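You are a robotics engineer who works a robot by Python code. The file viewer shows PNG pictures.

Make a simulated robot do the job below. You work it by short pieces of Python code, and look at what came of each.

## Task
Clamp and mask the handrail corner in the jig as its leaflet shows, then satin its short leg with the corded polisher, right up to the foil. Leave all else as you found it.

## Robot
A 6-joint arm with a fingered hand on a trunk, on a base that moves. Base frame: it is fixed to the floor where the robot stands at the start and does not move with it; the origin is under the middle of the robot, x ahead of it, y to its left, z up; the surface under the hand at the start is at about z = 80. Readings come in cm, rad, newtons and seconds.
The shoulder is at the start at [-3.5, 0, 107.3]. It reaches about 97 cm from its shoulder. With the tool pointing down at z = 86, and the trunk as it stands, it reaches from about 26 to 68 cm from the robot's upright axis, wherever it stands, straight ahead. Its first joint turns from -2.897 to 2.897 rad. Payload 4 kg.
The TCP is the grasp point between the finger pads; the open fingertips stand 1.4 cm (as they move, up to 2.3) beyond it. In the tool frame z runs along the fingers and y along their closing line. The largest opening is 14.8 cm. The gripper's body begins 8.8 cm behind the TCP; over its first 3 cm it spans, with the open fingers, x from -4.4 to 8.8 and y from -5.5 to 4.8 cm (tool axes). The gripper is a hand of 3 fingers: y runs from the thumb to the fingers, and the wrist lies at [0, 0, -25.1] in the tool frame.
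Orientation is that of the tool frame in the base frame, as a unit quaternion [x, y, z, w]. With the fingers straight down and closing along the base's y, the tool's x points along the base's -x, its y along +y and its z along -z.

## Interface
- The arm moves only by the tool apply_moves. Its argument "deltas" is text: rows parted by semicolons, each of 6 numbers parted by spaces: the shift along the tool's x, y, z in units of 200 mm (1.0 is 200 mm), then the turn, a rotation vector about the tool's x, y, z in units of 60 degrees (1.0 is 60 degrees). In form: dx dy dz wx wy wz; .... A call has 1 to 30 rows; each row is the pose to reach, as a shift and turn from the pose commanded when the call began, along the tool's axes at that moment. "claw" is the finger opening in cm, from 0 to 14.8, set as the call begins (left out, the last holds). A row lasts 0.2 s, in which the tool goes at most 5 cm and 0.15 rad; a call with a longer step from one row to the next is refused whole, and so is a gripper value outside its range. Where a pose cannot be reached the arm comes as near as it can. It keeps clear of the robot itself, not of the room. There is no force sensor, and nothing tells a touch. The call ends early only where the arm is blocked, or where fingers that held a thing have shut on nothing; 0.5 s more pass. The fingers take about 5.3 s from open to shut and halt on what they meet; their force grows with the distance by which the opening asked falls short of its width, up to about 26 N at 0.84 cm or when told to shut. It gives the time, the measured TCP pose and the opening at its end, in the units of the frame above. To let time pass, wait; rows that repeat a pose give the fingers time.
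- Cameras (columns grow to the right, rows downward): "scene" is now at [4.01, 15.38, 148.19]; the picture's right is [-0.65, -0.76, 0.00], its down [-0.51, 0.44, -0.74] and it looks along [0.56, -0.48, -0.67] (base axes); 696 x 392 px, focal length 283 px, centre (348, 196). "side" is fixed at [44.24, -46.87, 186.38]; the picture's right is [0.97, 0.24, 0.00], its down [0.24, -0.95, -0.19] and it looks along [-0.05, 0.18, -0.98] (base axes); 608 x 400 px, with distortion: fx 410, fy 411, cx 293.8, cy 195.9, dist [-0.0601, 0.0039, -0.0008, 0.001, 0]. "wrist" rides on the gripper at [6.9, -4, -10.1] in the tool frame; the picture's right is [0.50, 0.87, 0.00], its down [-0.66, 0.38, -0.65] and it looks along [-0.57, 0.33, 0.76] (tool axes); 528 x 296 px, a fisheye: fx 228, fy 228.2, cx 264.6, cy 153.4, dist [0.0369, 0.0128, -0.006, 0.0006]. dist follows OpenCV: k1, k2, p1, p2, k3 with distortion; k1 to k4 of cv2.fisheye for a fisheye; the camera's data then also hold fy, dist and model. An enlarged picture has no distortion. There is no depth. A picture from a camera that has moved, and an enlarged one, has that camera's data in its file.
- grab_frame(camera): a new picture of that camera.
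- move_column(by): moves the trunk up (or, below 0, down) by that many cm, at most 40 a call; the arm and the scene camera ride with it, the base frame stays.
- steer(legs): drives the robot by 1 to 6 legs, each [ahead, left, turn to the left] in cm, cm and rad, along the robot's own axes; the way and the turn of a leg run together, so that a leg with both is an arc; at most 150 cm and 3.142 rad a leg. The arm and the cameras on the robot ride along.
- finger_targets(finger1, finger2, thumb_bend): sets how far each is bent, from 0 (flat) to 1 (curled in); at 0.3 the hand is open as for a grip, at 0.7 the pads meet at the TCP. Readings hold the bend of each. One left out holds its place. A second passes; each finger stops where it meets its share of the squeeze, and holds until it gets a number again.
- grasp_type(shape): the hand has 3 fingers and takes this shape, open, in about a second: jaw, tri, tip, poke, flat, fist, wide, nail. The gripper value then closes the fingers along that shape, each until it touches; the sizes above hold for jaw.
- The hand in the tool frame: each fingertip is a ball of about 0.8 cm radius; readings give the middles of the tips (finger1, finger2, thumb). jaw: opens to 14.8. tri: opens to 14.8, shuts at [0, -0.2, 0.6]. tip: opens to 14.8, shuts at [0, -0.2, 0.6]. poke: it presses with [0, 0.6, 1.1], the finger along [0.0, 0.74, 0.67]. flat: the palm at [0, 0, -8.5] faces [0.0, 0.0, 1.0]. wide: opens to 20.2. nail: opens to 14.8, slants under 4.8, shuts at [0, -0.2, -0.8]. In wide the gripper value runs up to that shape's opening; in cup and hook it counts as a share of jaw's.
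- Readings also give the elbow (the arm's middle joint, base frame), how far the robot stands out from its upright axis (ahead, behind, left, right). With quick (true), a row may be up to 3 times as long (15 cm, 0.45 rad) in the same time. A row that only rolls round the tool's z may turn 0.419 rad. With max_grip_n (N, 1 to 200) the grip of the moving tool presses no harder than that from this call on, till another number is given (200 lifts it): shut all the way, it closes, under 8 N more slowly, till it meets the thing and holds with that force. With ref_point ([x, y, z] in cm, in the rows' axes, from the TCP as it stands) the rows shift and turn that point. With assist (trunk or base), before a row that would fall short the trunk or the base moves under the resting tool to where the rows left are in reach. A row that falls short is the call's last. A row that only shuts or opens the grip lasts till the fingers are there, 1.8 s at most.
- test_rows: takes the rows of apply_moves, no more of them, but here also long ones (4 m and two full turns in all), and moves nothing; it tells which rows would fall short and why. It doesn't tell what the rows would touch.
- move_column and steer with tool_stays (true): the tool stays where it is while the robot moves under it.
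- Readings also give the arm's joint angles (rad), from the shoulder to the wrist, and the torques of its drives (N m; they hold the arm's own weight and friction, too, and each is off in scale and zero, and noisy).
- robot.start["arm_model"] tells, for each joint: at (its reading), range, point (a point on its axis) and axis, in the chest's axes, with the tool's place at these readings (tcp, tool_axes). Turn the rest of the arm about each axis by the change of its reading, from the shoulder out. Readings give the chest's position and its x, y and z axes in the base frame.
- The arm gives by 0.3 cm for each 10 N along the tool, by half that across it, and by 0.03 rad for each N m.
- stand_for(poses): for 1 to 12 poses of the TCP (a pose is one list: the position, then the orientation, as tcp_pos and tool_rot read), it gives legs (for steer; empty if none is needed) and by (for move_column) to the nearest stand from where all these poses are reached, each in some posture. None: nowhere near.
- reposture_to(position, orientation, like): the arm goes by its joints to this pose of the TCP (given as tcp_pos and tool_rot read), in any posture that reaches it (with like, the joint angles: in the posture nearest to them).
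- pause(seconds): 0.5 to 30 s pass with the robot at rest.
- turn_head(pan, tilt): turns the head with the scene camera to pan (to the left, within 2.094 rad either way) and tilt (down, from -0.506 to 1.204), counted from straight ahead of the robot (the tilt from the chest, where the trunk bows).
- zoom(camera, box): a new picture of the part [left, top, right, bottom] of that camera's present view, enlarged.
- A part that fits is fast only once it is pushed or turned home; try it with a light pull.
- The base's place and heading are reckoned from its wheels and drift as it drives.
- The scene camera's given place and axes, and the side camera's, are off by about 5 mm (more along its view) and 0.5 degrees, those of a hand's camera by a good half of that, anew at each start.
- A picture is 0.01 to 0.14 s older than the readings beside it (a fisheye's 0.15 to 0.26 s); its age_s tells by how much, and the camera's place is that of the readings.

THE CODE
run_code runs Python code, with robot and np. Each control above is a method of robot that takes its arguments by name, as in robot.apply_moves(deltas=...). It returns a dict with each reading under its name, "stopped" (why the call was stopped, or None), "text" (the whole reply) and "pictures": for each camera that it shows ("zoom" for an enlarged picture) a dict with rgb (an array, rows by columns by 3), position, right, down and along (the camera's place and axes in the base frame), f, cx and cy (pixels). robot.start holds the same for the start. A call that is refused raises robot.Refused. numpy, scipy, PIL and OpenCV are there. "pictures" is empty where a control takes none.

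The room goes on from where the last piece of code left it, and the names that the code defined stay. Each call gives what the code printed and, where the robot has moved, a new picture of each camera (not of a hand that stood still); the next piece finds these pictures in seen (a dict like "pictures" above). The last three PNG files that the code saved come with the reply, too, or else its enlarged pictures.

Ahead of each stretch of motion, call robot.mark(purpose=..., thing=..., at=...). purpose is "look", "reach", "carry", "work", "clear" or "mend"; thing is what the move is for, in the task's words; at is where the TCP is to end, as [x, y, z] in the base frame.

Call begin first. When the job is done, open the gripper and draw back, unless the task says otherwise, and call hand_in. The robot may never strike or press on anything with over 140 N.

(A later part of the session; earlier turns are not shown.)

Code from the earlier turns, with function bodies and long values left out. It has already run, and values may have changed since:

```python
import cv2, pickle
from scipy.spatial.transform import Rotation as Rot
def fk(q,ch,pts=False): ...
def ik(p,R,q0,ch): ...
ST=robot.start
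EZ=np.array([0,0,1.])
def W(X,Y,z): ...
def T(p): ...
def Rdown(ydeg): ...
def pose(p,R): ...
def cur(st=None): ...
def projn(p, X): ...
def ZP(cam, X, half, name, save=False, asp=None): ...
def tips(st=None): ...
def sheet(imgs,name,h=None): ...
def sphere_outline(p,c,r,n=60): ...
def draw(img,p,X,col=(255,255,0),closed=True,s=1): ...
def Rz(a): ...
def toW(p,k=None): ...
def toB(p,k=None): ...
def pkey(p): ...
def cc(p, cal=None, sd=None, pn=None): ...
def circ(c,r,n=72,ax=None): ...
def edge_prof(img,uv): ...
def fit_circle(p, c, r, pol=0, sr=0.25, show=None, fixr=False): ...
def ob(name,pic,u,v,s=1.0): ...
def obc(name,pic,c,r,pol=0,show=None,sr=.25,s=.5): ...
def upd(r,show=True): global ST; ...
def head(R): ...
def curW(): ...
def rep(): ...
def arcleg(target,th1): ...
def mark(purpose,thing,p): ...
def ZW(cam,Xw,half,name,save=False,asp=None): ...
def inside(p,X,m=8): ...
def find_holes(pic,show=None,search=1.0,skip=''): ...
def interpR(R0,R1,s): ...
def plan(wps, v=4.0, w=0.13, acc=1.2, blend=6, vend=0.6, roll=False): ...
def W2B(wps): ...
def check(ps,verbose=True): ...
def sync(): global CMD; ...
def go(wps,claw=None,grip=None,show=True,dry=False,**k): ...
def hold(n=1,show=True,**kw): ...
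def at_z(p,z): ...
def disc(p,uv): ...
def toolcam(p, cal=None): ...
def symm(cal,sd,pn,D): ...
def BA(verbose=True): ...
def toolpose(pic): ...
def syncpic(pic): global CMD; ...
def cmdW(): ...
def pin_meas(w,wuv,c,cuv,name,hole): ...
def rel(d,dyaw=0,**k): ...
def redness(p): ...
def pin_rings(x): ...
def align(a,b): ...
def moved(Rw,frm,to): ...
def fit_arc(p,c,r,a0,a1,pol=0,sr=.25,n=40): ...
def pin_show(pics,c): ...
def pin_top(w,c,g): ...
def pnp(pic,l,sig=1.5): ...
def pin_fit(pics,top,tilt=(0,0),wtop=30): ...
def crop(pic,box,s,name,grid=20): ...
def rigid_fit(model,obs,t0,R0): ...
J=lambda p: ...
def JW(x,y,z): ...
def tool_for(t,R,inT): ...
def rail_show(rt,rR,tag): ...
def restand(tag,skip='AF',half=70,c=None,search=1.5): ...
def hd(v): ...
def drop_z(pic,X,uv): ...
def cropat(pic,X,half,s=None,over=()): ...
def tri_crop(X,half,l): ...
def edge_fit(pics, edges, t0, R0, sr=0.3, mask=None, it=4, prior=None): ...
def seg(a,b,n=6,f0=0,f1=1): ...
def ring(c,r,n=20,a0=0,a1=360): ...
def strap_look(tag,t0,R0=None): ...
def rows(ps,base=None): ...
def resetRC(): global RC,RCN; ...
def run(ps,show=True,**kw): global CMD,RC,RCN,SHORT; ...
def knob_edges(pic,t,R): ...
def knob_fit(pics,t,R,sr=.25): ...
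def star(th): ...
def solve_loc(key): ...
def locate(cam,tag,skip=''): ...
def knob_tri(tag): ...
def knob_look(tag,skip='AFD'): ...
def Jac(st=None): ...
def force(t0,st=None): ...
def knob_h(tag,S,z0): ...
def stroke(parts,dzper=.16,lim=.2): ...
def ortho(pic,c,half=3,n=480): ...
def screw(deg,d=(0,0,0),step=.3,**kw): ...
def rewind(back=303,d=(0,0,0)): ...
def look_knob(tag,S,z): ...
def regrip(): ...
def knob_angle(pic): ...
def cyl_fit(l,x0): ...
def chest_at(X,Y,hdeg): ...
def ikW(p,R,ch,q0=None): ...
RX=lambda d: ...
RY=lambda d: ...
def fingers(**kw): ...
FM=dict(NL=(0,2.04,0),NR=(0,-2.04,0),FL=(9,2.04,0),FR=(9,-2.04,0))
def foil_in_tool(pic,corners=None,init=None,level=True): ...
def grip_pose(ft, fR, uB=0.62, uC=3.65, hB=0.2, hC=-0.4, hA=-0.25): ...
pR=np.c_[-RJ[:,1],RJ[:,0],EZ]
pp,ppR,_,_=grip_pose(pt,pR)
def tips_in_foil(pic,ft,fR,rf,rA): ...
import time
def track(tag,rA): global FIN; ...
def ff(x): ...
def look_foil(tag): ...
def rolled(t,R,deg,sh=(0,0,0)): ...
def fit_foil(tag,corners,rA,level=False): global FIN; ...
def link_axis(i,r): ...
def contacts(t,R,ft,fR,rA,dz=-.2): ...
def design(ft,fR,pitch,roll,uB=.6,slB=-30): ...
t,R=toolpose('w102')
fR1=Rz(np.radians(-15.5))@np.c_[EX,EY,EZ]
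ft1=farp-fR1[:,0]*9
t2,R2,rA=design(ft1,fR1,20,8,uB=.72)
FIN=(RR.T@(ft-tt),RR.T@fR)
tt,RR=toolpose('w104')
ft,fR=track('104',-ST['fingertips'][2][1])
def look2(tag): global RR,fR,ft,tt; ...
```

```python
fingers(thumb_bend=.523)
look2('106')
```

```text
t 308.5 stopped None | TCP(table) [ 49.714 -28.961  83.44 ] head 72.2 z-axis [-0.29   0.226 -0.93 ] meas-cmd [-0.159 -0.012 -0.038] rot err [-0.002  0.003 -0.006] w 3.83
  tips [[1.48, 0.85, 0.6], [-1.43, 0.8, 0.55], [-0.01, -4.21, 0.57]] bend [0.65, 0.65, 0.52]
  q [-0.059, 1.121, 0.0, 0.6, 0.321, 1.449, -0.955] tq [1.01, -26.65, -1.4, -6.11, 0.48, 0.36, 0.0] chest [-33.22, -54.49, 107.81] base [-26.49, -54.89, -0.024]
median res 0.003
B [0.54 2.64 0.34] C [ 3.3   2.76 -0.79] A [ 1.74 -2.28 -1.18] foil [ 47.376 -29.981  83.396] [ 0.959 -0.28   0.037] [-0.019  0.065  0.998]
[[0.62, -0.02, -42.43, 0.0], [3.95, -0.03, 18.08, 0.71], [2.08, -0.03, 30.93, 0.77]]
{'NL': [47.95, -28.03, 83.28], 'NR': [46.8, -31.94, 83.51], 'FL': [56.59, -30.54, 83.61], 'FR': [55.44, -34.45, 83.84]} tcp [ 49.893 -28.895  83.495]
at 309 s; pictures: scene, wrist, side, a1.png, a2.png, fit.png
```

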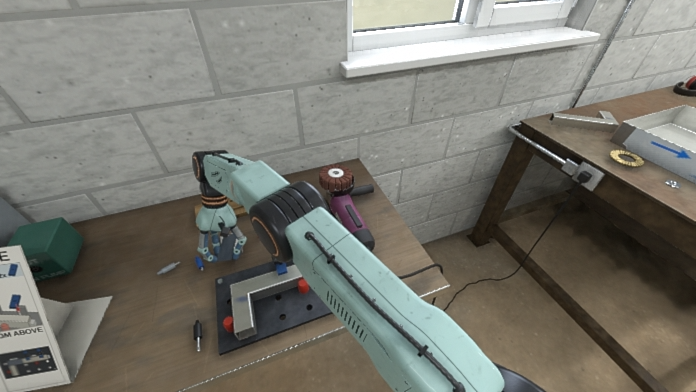

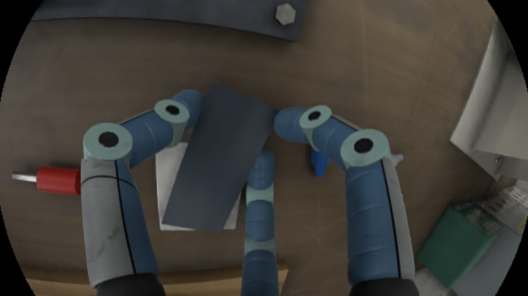

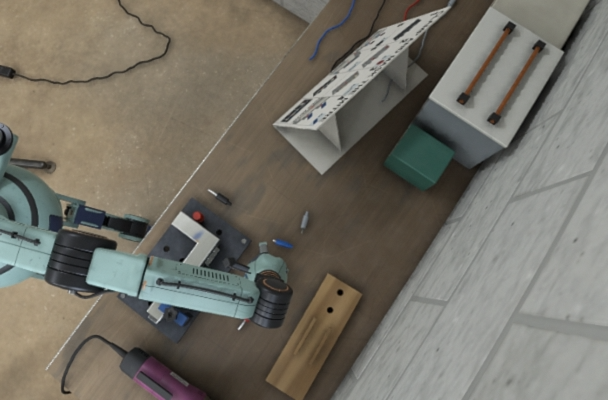

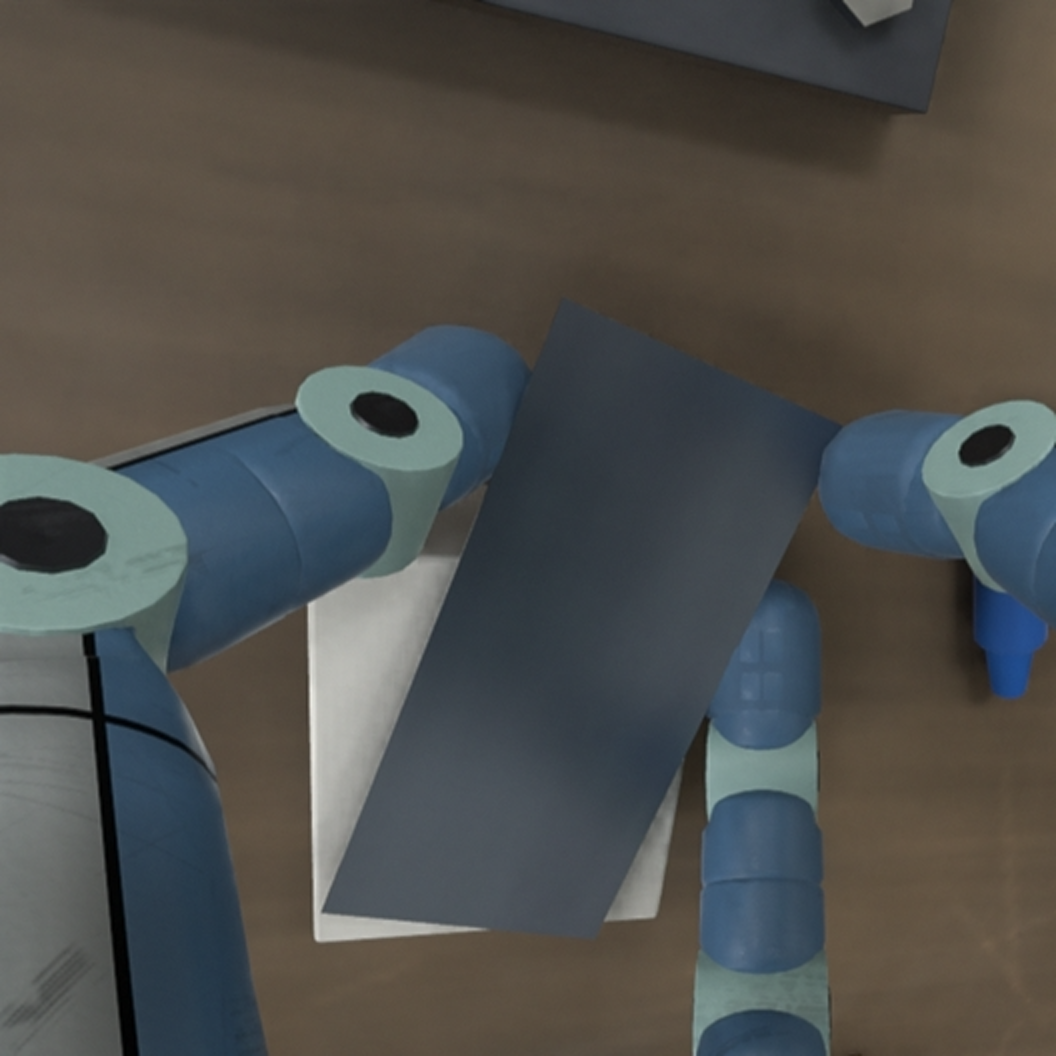

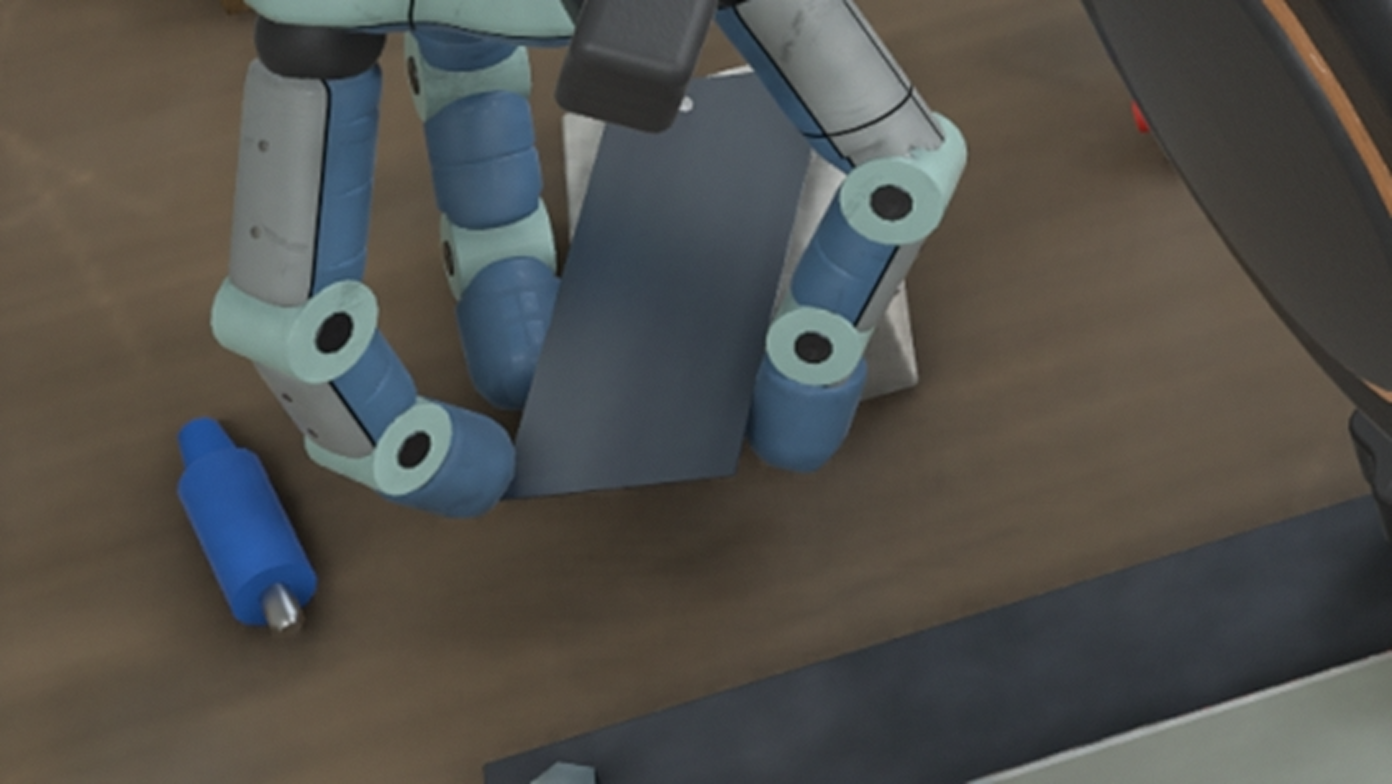

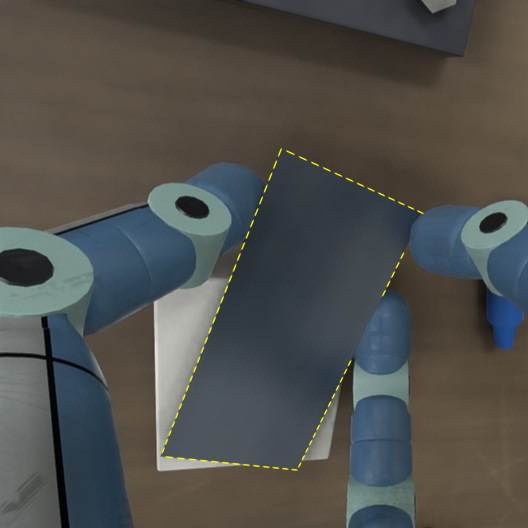

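```python
mark('carry','foil',pp)
rel((0,0,.55),v=.2,vend=.15)
look2('107')
```

```text
rows 3 max err 0.00 qmin [-0.059  1.129  0.     0.565  0.316  1.467 -0.943] qmax [-0.059  1.135  0.     0.565  0.316  1.472 -0.941] qend [-0.059  1.129  0.     0.565  0.316  1.472 -0.941]
t 309.5 stopped None | TCP(table) [ 49.603 -28.95   84.01 ] head 72.2 z-axis [-0.29   0.226 -0.93 ] meas-cmd [-0.27  -0.002 -0.018] rot err [-0.002  0.003 -0.006] w 3.83
  tips [[1.48, 0.85, 0.6], [-1.43, 0.8, 0.55], [-0.01, -4.21, 0.57]] bend [0.65, 0.65, 0.52]
  q [-0.058, 1.11, 0.0, 0.611, 0.321, 1.449, -0.955] tq [1.11, -26.33, -1.37, -5.72, 0.52, 0.31, -0.04] chest [-33.23, -54.5, 107.81] base [-26.49, -54.89, -0.024]
median res 0.004
B [0.54 2.65 0.32] C [ 3.3   2.77 -0.8 ] A [ 1.74 -2.27 -1.21] foil [ 47.287 -30.133  83.954] [ 0.96  -0.277  0.035] [-0.018  0.066  0.998]
[[0.63, -0.02, -41.27, 0.0], [3.97, -0.02, 17.82, 0.72], [2.09, -0.02, 31.07, 0.79]]
{'NL': [47.86, -28.18, 83.84], 'NR': [46.72, -32.09, 84.07], 'FL': [56.5, -30.67, 84.15], 'FR': [55.36, -34.58, 84.39]} tcp [ 49.807 -29.036  84.034]
at 310 s; pictures: scene, wrist, side, a1.png, a2.png, fit.png
```

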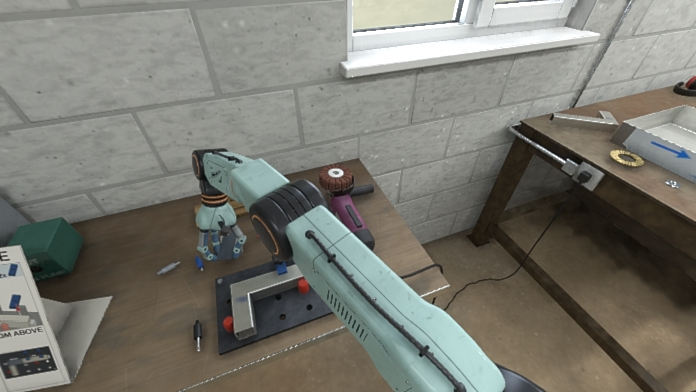

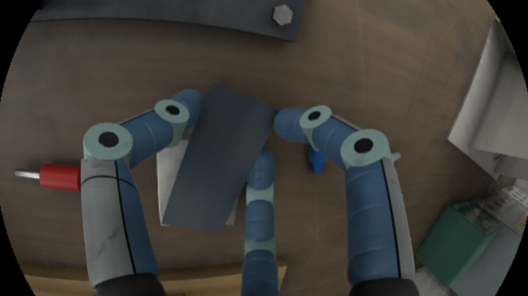

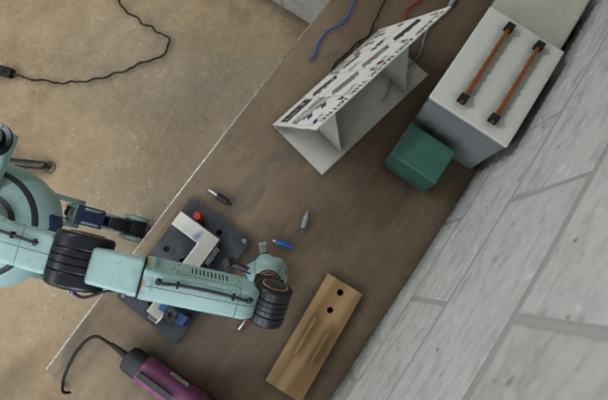

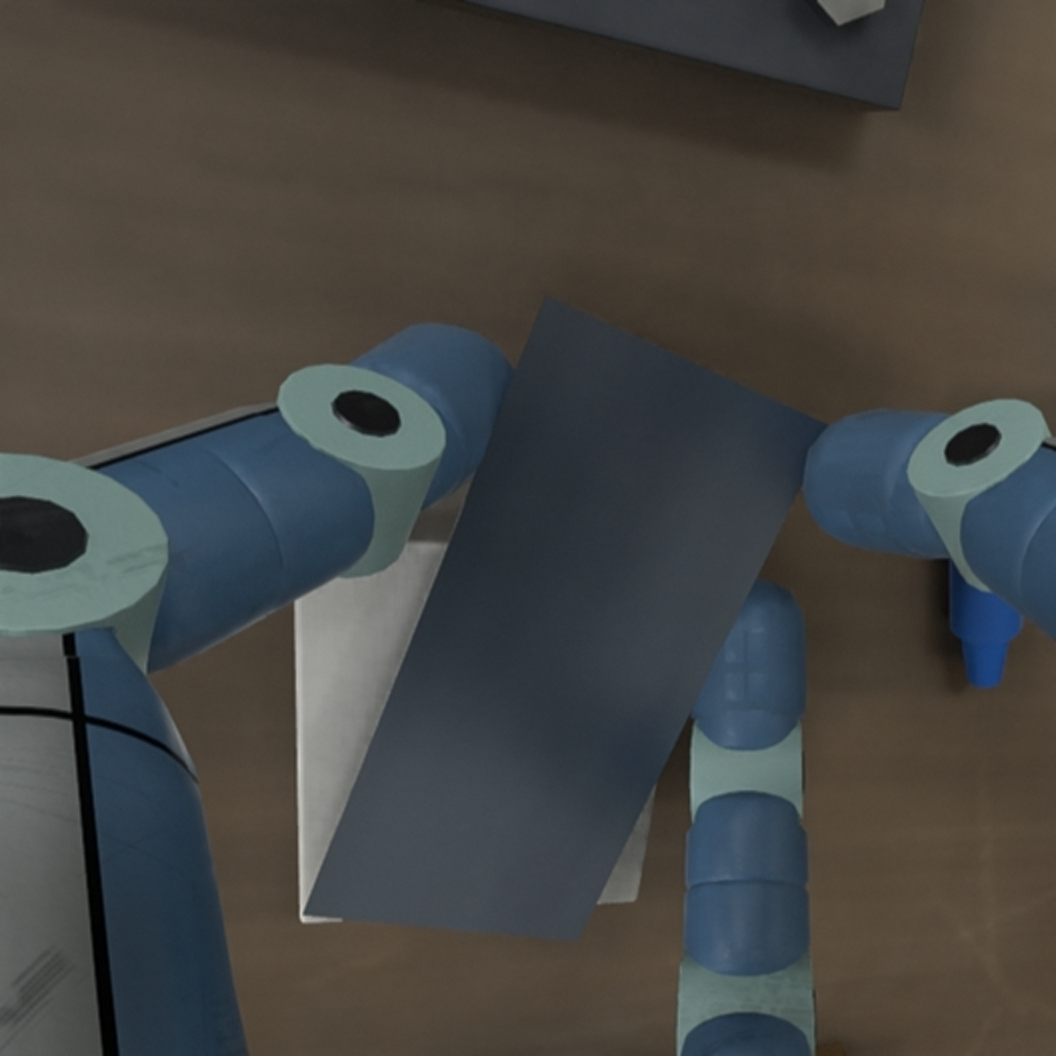

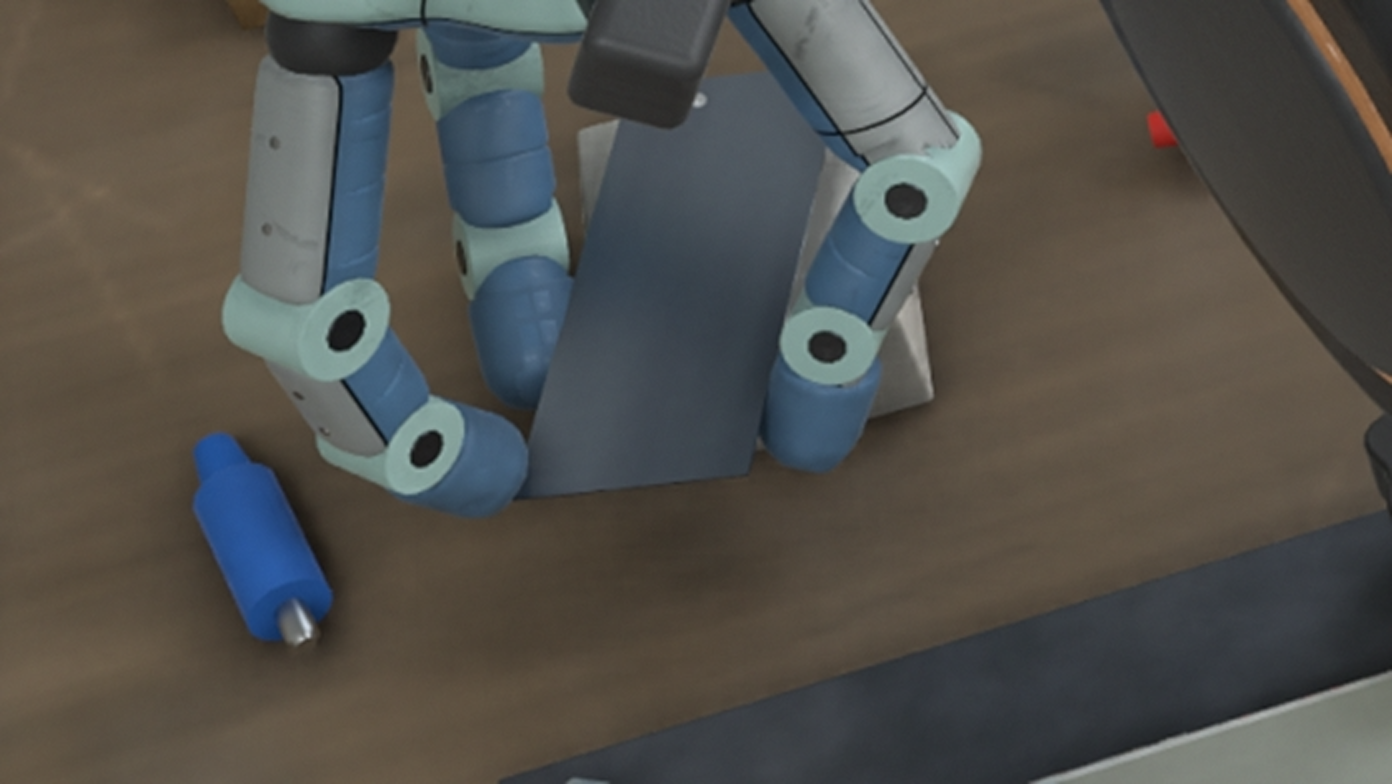

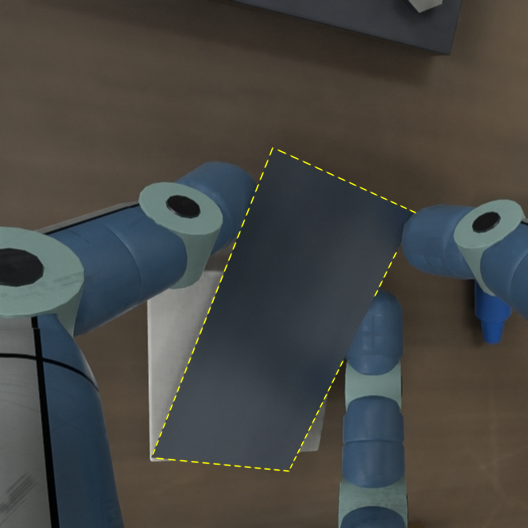

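```python
def foil_target(dz,roll=8,pitch=6,off=(0,0)):
    FLp=JW(-3.3,-16.5,0)+pR[:,1]*(2.04+off[1])+pR[:,0]*off[0];FLp[2]=85.35+dz
    Rr=pR@Rot.from_euler('xy',[-roll,pitch],degrees=True).as_matrix();return FLp-Rr@FM['FL'],Rr
a_,b_=foil_target(0);print({k:T(a_+b_@v).round(2).tolist() for k,v in FM.items()})
pe,Re=tool_for(a_,b_,FIN);print(T(pe),head(Re),T(Re[:,2]),[T(pe+Re@c).round(2) for c in ([1.48,.86,.4],[-1.5,.76,.4],[0,-4.2,.4])])
print(T(JW(-5.2,-16.54,0)),T(JW(-1.25,-10,0)))
mark('carry','foil',pe)
ph,Rh=tool_for(*foil_target(1.7,6,3),FIN)
p0,R0=cmdW()
wps=[(p0+W(-.3,0,2.2),R0),(p0*.6+ph*.4+EZ*3,interpR(R0,Rh,.4)),(ph+W(2,1,.6),interpR(R0,Rh,.92)),(ph,Rh)]
print([T(p) for p,_ in wps])
go(wps,v=1.8,w=.11,acc=.35,vend=.3,blend=3)
look2('108')
```

```text
{'NL': [33.82, -40.56, 86.29], 'NR': [37.86, -40.48, 86.86], 'FL': [33.79, -31.61, 85.35], 'FR': [37.83, -31.53, 85.91]}
[ 34.083 -38.434  86.215] 177.85741636444723 [-0.061 -0.471 -0.88 ] [array([ 33.19, -39.89,  86.6 ]), array([ 33.31, -37.27,  85.19]), array([ 38.25, -38.78,  85.65])]
[ 37.725 -31.552  81.405] [ 33.798 -38.106  81.405]
[array([ 49.573, -28.95 ,  86.228]), array([ 43.559, -32.758,  88.436]), array([ 36.088, -37.47 ,  88.147]), array([ 34.088, -38.47 ,  87.547])]
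rows 26 max err 0.00 qmin [-0.319  0.619  0.     0.569 -0.358  1.192 -2.26 ] qmax [-0.059  1.124  0.     1.552  0.316  1.585 -0.938] qend [-0.319  0.619  0.     1.552 -0.358  1.192 -2.26 ]
t 315.1 stopped None | TCP(table) [ 34.007 -38.452  87.53 ] head 177.9 z-axis [-0.096 -0.43  -0.898] meas-cmd [-0.081  0.018 -0.017] rot err [-0.003  0.006 -0.001] w 3.83
  tips [[1.48, 0.85, 0.6], [-1.43, 0.8, 0.55], [-0.01, -4.21, 0.57]] bend [0.65, 0.65, 0.52]
  q [-0.321, 0.618, 0.0, 1.557, -0.36, 1.199, -2.258] tq [0.35, -21.03, -1.56, -4.85, -0.02, 0.6, -0.01] chest [-33.22, -54.49, 107.81] base [-26.49, -54.89, -0.024]
median res 0.003
B [0.54 2.66 0.29] C [ 3.31  2.78 -0.81] A [ 1.75 -2.25 -1.24] foil [ 35.756 -40.586  87.862] [-0.004  0.998 -0.066] [-0.102  0.065  0.993]
[[0.63, -0.03, -38.96, 0.0], [3.98, -0.01, 17.62, 0.74], [2.11, -0.02, 31.1, 0.83]]
{'NL': [33.73, -40.61, 87.65], 'NR': [37.79, -40.56, 88.07], 'FL': [33.69, -31.63, 87.06], 'FR': [37.75, -31.58, 87.48]} tcp [ 33.987 -38.484  87.627]
at 315 s; pictures: scene, wrist, side, a1.png, a2.png, fit.png
```

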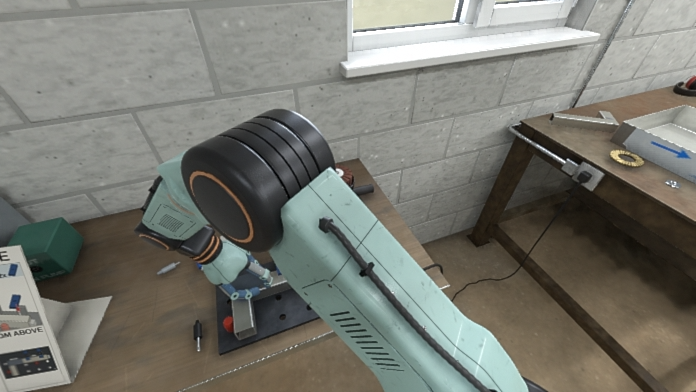

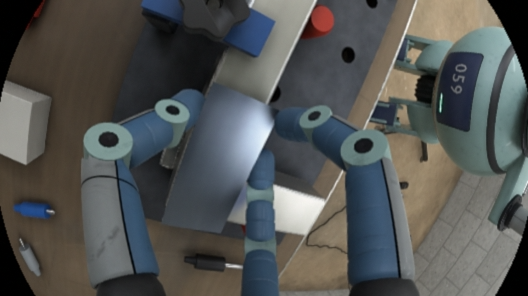

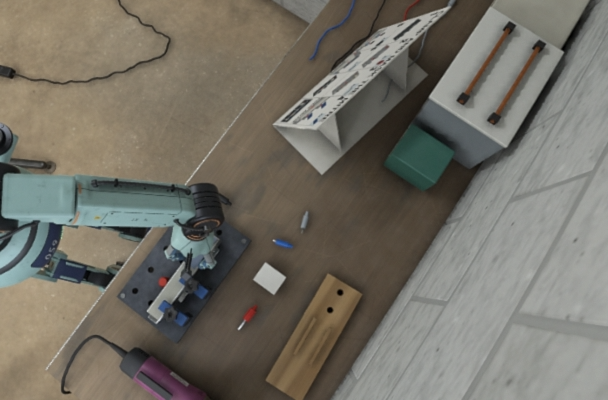

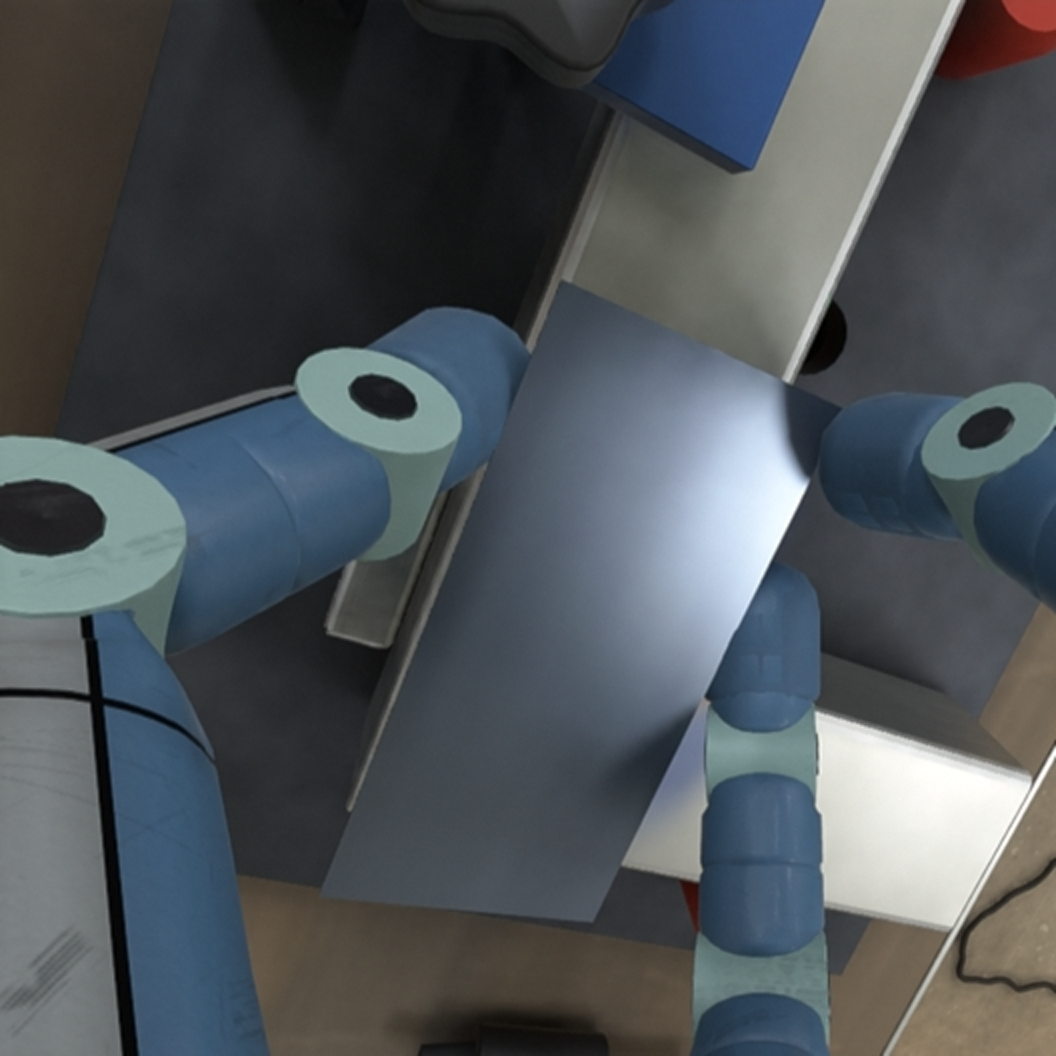

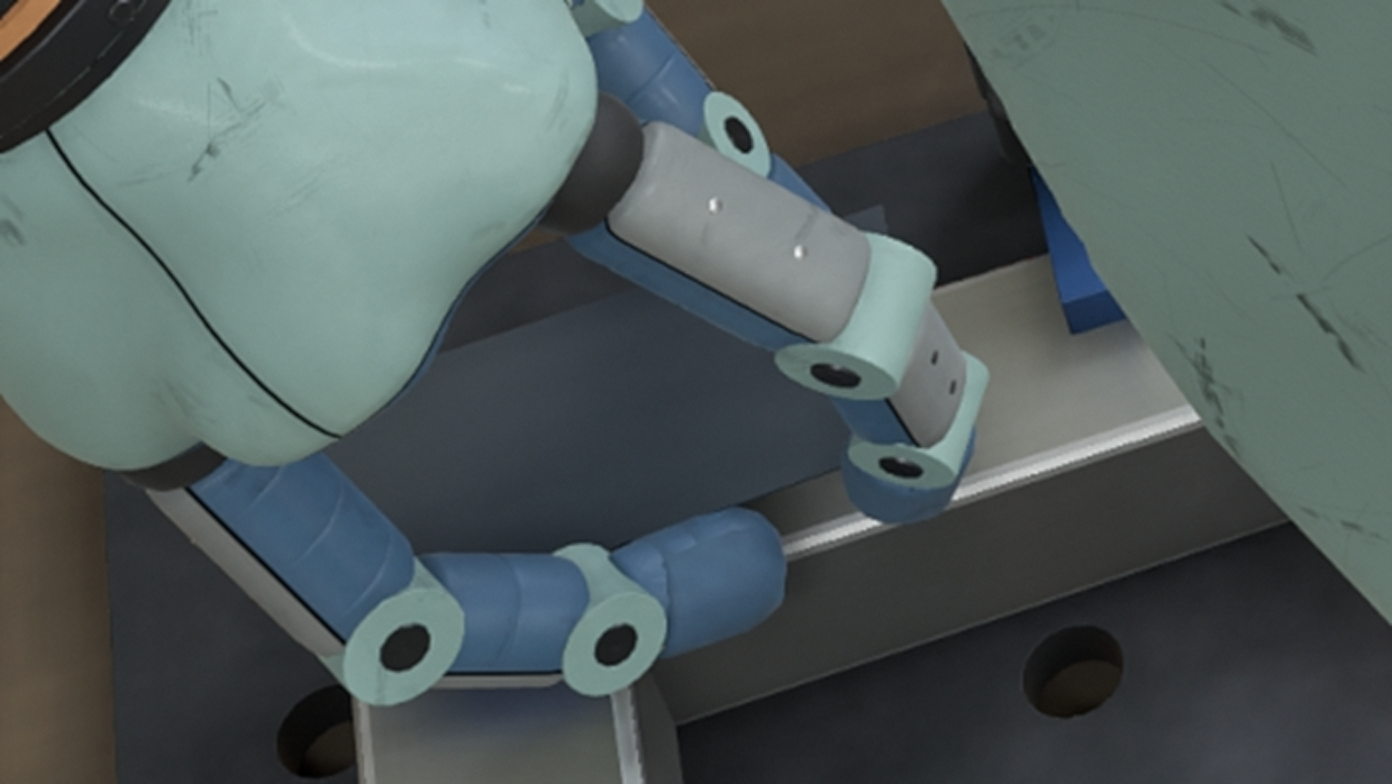

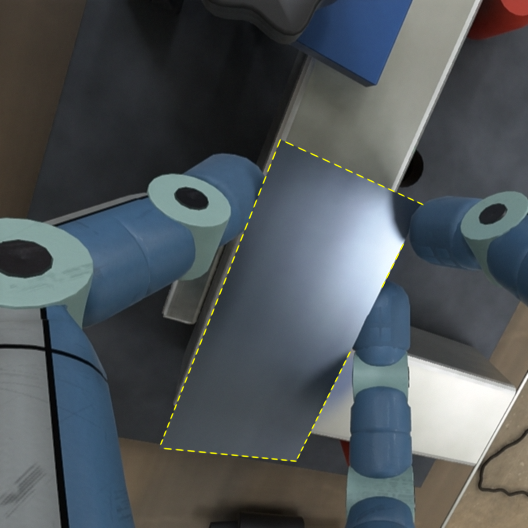

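```python
locate('wrist','w108h',skip='AF')
tt,RR=toolpose('w108');ft,fR=tt+RR@FIN[0],RR@FIN[1]
print({k:J(ft+fR@v).round(2).tolist() for k,v in FM.items()},'tcp',T(tt))
def rail_overlay(pic,s=1056):
    p=cc(pic);im=p['rgb'].copy();k=s/im.shape[0];im=cv2.resize(im,None,fx=k,fy=k,interpolation=cv2.INTER_CUBIC)
    z=3.875
    draw(im,p,np.array([JW(-5.2,-4,z),JW(-5.2,-16.54,z),JW(6.85,-16.54,z),JW(6.85,-12.59,z),JW(-1.25,-12.59,z),JW(-1.25,-4,z)]),closed=False,s=k);return im
sheet([rail_overlay('w108')],'a1')
```

```text
wrist used DE of DE [-0.08  -0.025  0.049  0.    -0.001 -0.001] [ 0.1  0.  -0.2 -0. ]
{'NL': [-1.24, -7.53, 6.17], 'NR': [-5.3, -7.56, 6.59], 'FL': [-1.24, -16.51, 5.58], 'FR': [-5.29, -16.54, 6.0]} tcp [ 34.057 -38.456  87.547]
at 315 s; pictures: a1.png
```

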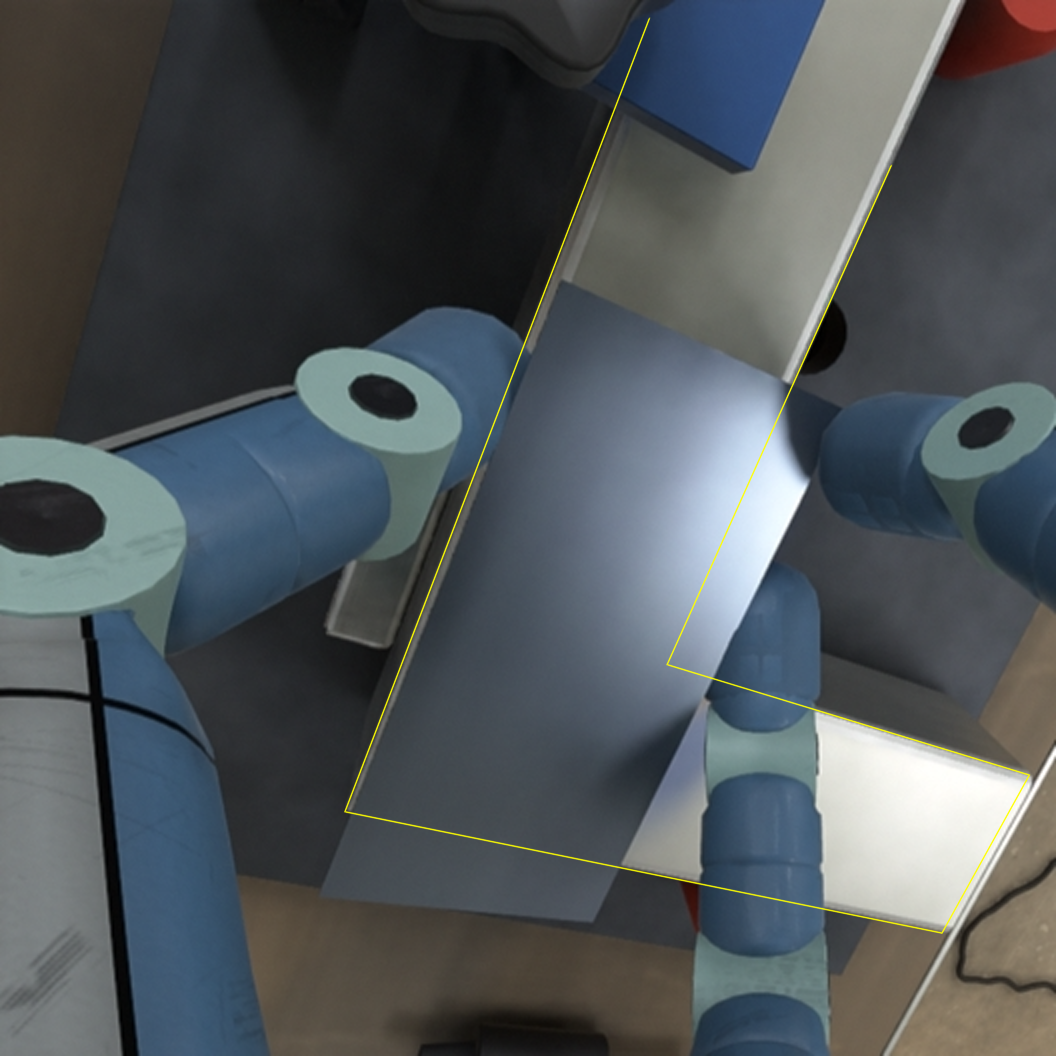

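```python
syncpic('w108')
pe,Re=tool_for(*foil_target(.12,3,9.5,off=(-.03,.04)),FIN);print(T(pe),[T(pe+Re@c).round(2) for c in ([1.48,.86,.5],[-1.5,.76,.5],[0,-4.2,.5])])
go([(pe,Re)],v=.45,w=.04,acc=.15,vend=.15)
look_foil('109');locate('wrist','w109h',skip='AF');ft,fR=track('109',4.2)
print({k:J(ft+fR@v).round(2).tolist() for k,v in FM.items()});sheet([rail_overlay('w109')],'a1')
```

```text
[ 34.043 -38.405  86.703] [array([ 33.16, -39.88,  87.17]), array([ 33.18, -37.34,  85.6 ]), array([ 38.13, -38.89,  85.72])]
rows 6 max err 0.00 qmin [-0.337  0.633  0.     1.444 -0.382  1.215 -2.258] qmax [-0.323  0.712  0.     1.536 -0.363  1.329 -2.25 ] qend [-0.337  0.712  0.     1.444 -0.382  1.329 -2.25 ]
t 316.6 stopped None | TCP(table) [ 34.125 -38.396  86.84 ] head 177.2 z-axis [-0.137 -0.52  -0.843] meas-cmd [0.081 0.009 0.137] rot err [ 0.005  0.002 -0.003] w 3.77
  tips [[1.48, 0.85, 0.6], [-1.46, 0.93, 0.6], [-0.01, -4.21, 0.57]] bend [0.65, 0.65, 0.52]
  q [-0.339, 0.709, 0.0, 1.45, -0.386, 1.326, -2.25] tq [0.07, -20.48, -1.76, -4.11, 0.14, 0.29, -0.02] chest [-33.23, -54.49, 107.81] base [-26.49, -54.89, -0.024]
wrist used E of E [-0.064 -0.008  0.02  -0.    -0.001 -0.   ] [-0.1 -0. ]
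median res 0.002
B [0.55 2.66 0.29] C [ 3.31  2.77 -0.82] A [ 1.74 -2.24 -1.25] foil [ 36.036 -40.401  87.231] [-0.009  0.987 -0.163] [-0.058  0.162  0.985]
{'NL': [-1.44, -7.67, 5.71], 'NR': [-5.52, -7.73, 5.94], 'FL': [-1.39, -16.55, 4.24], 'FR': [-5.46, -16.61, 4.47]}
at 317 s; pictures: scene, wrist, side, a2.png, fit.png, a1.png
```

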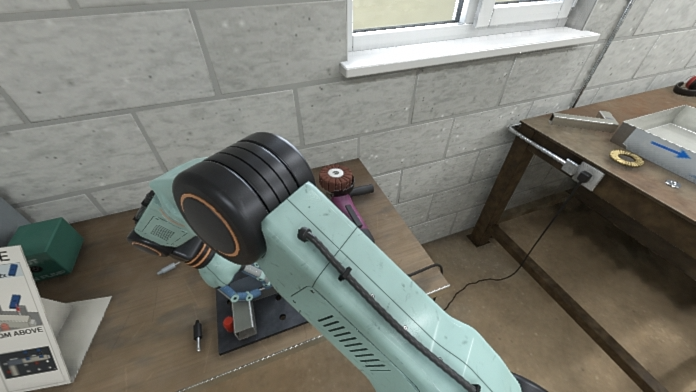

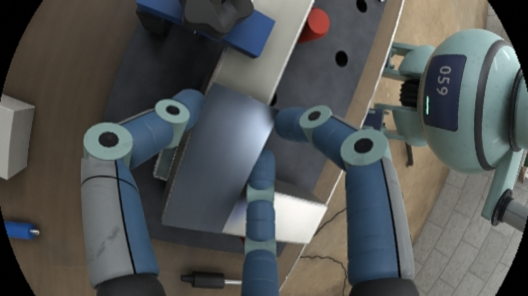

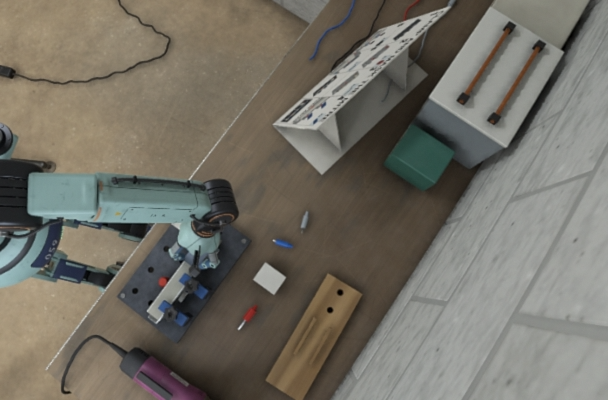

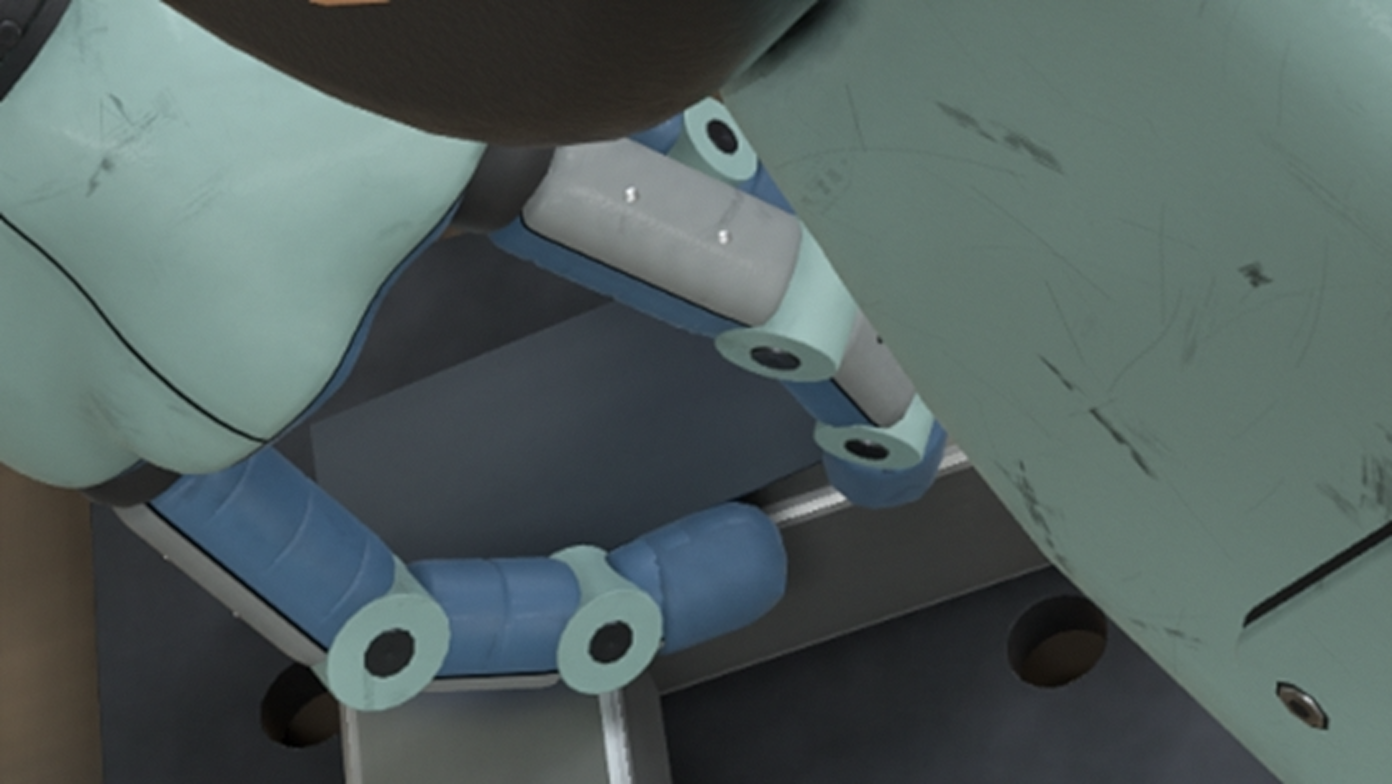

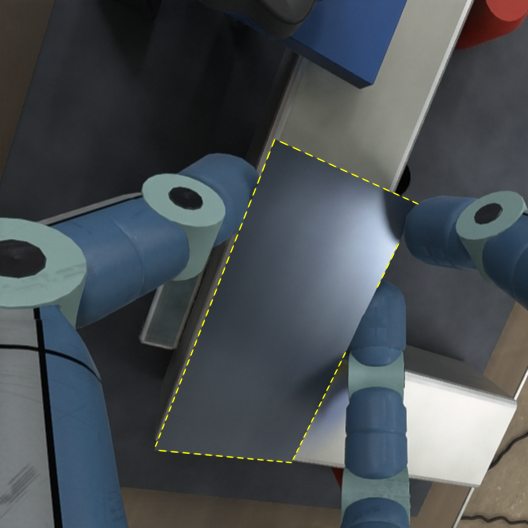

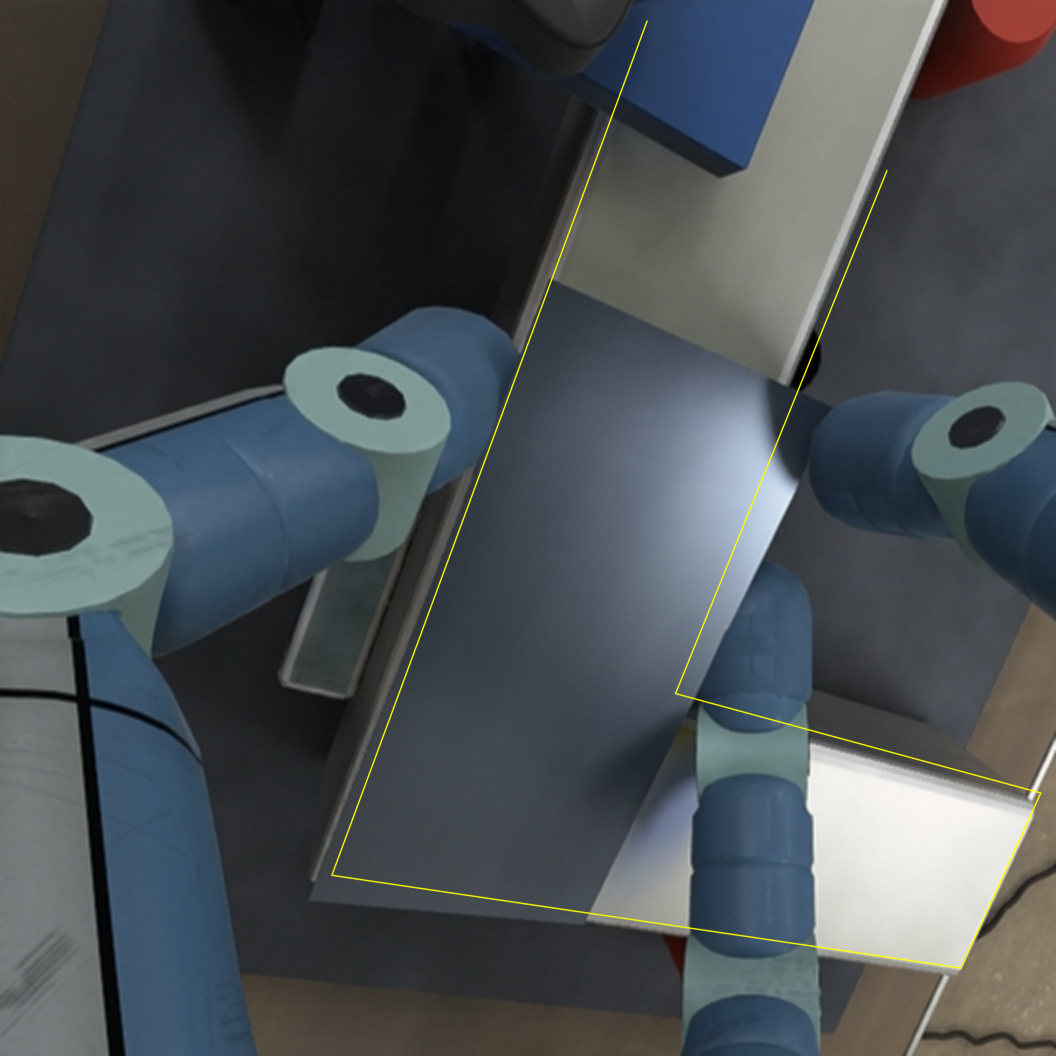

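```python
z=3.875
pnp('w109',[(JW(-5.2,-16.54,z),(310/2,882/2)),(JW(6.85,-12.59,z),(1034/2,801/2)),(JW(6.85,-16.54,z),(951/2,981/2))],sig=.7)
tt,RR=toolpose('w109');ft,fR=tt+RR@FIN[0],RR@FIN[1]
print({k:J(ft+fR@v).round(2).tolist() for k,v in FM.items()},'tcp',T(tt),[J(tt+RR@c).round(2) for c in ([1.48,.86,.4],[-1.5,.76,.4],[0,-4.2,.4])]);sheet([rail_overlay('w109')],'a1')
```

```text
pn [ 0.119 -0.038  0.207  0.004 -0.    -0.005] res [ 0.2  0.8 -0.5  0.2  0.4 -1.4]
{'NL': [-1.24, -7.54, 5.6], 'NR': [-5.31, -7.63, 5.83], 'FL': [-1.14, -16.42, 4.12], 'FR': [-5.21, -16.5, 4.35]} tcp [ 34.042 -38.446  86.747] [array([-0.63, -8.23,  5.89]), array([ -0.65, -10.77,   4.32]), array([-5.6 , -9.24,  4.46])]
at 317 s; pictures: a1.png
```

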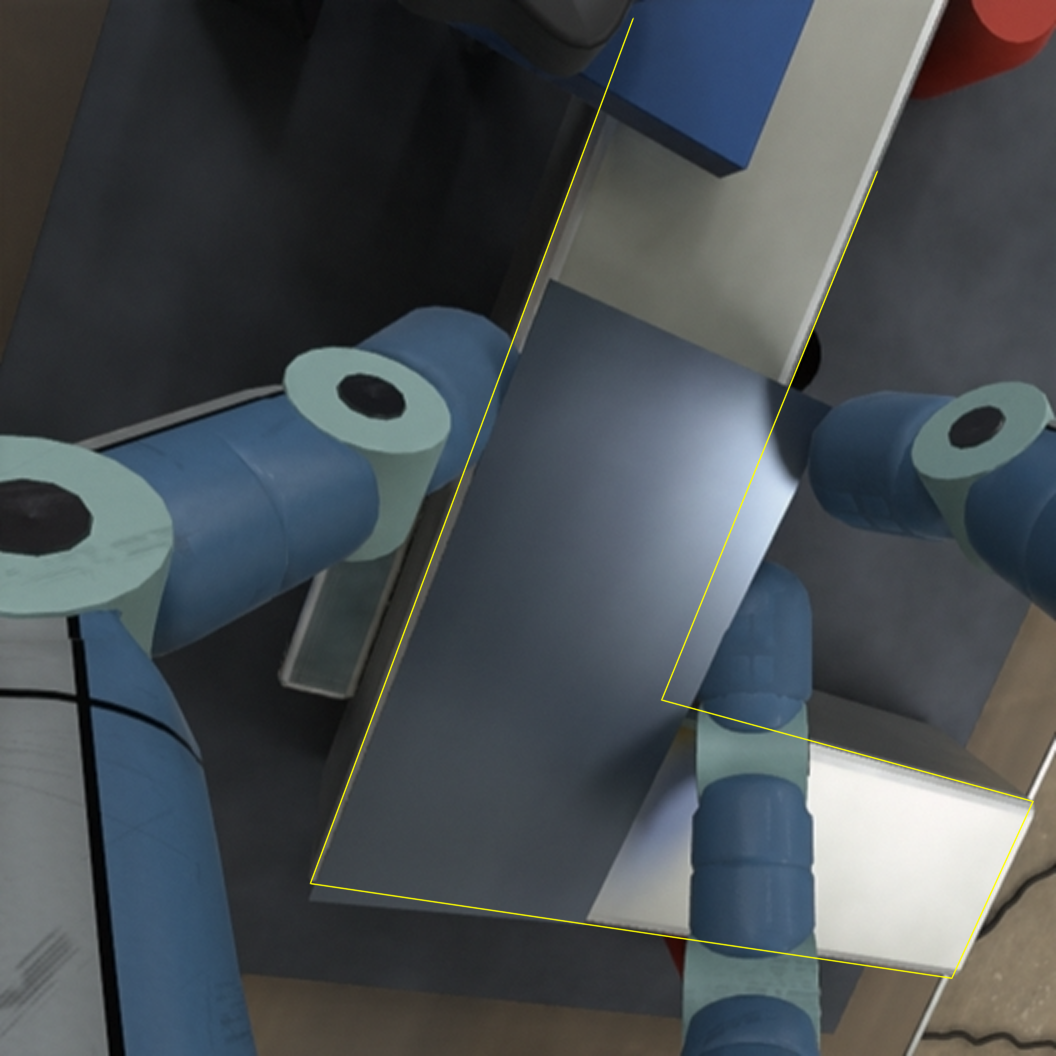

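```python
mark('clear','foil',pe)
fingers(thumb_bend=.47)
time.sleep(1)
look_foil('110')
```

```text
t 317.9 stopped None | TCP(table) [ 33.999 -38.487  86.73 ] head 177.2 z-axis [-0.14  -0.52  -0.843] meas-cmd [-0.044 -0.082  0.027] rot err [ 0.003  0.002 -0.004] w 4.35
  tips [[1.48, 0.85, 0.6], [-1.46, 0.93, 0.6], [0.03, -4.82, 0.64]] bend [0.65, 0.65, 0.5]
  q [-0.339, 0.709, 0.0, 1.45, -0.384, 1.325, -2.251] tq [0.54, -21.96, -1.35, -5.02, -0.17, 0.45, -0.04] chest [-33.23, -54.49, 107.81] base [-26.49, -54.89, -0.024]
at 318 s; pictures: scene, wrist, side, a1.png, a2.png
```

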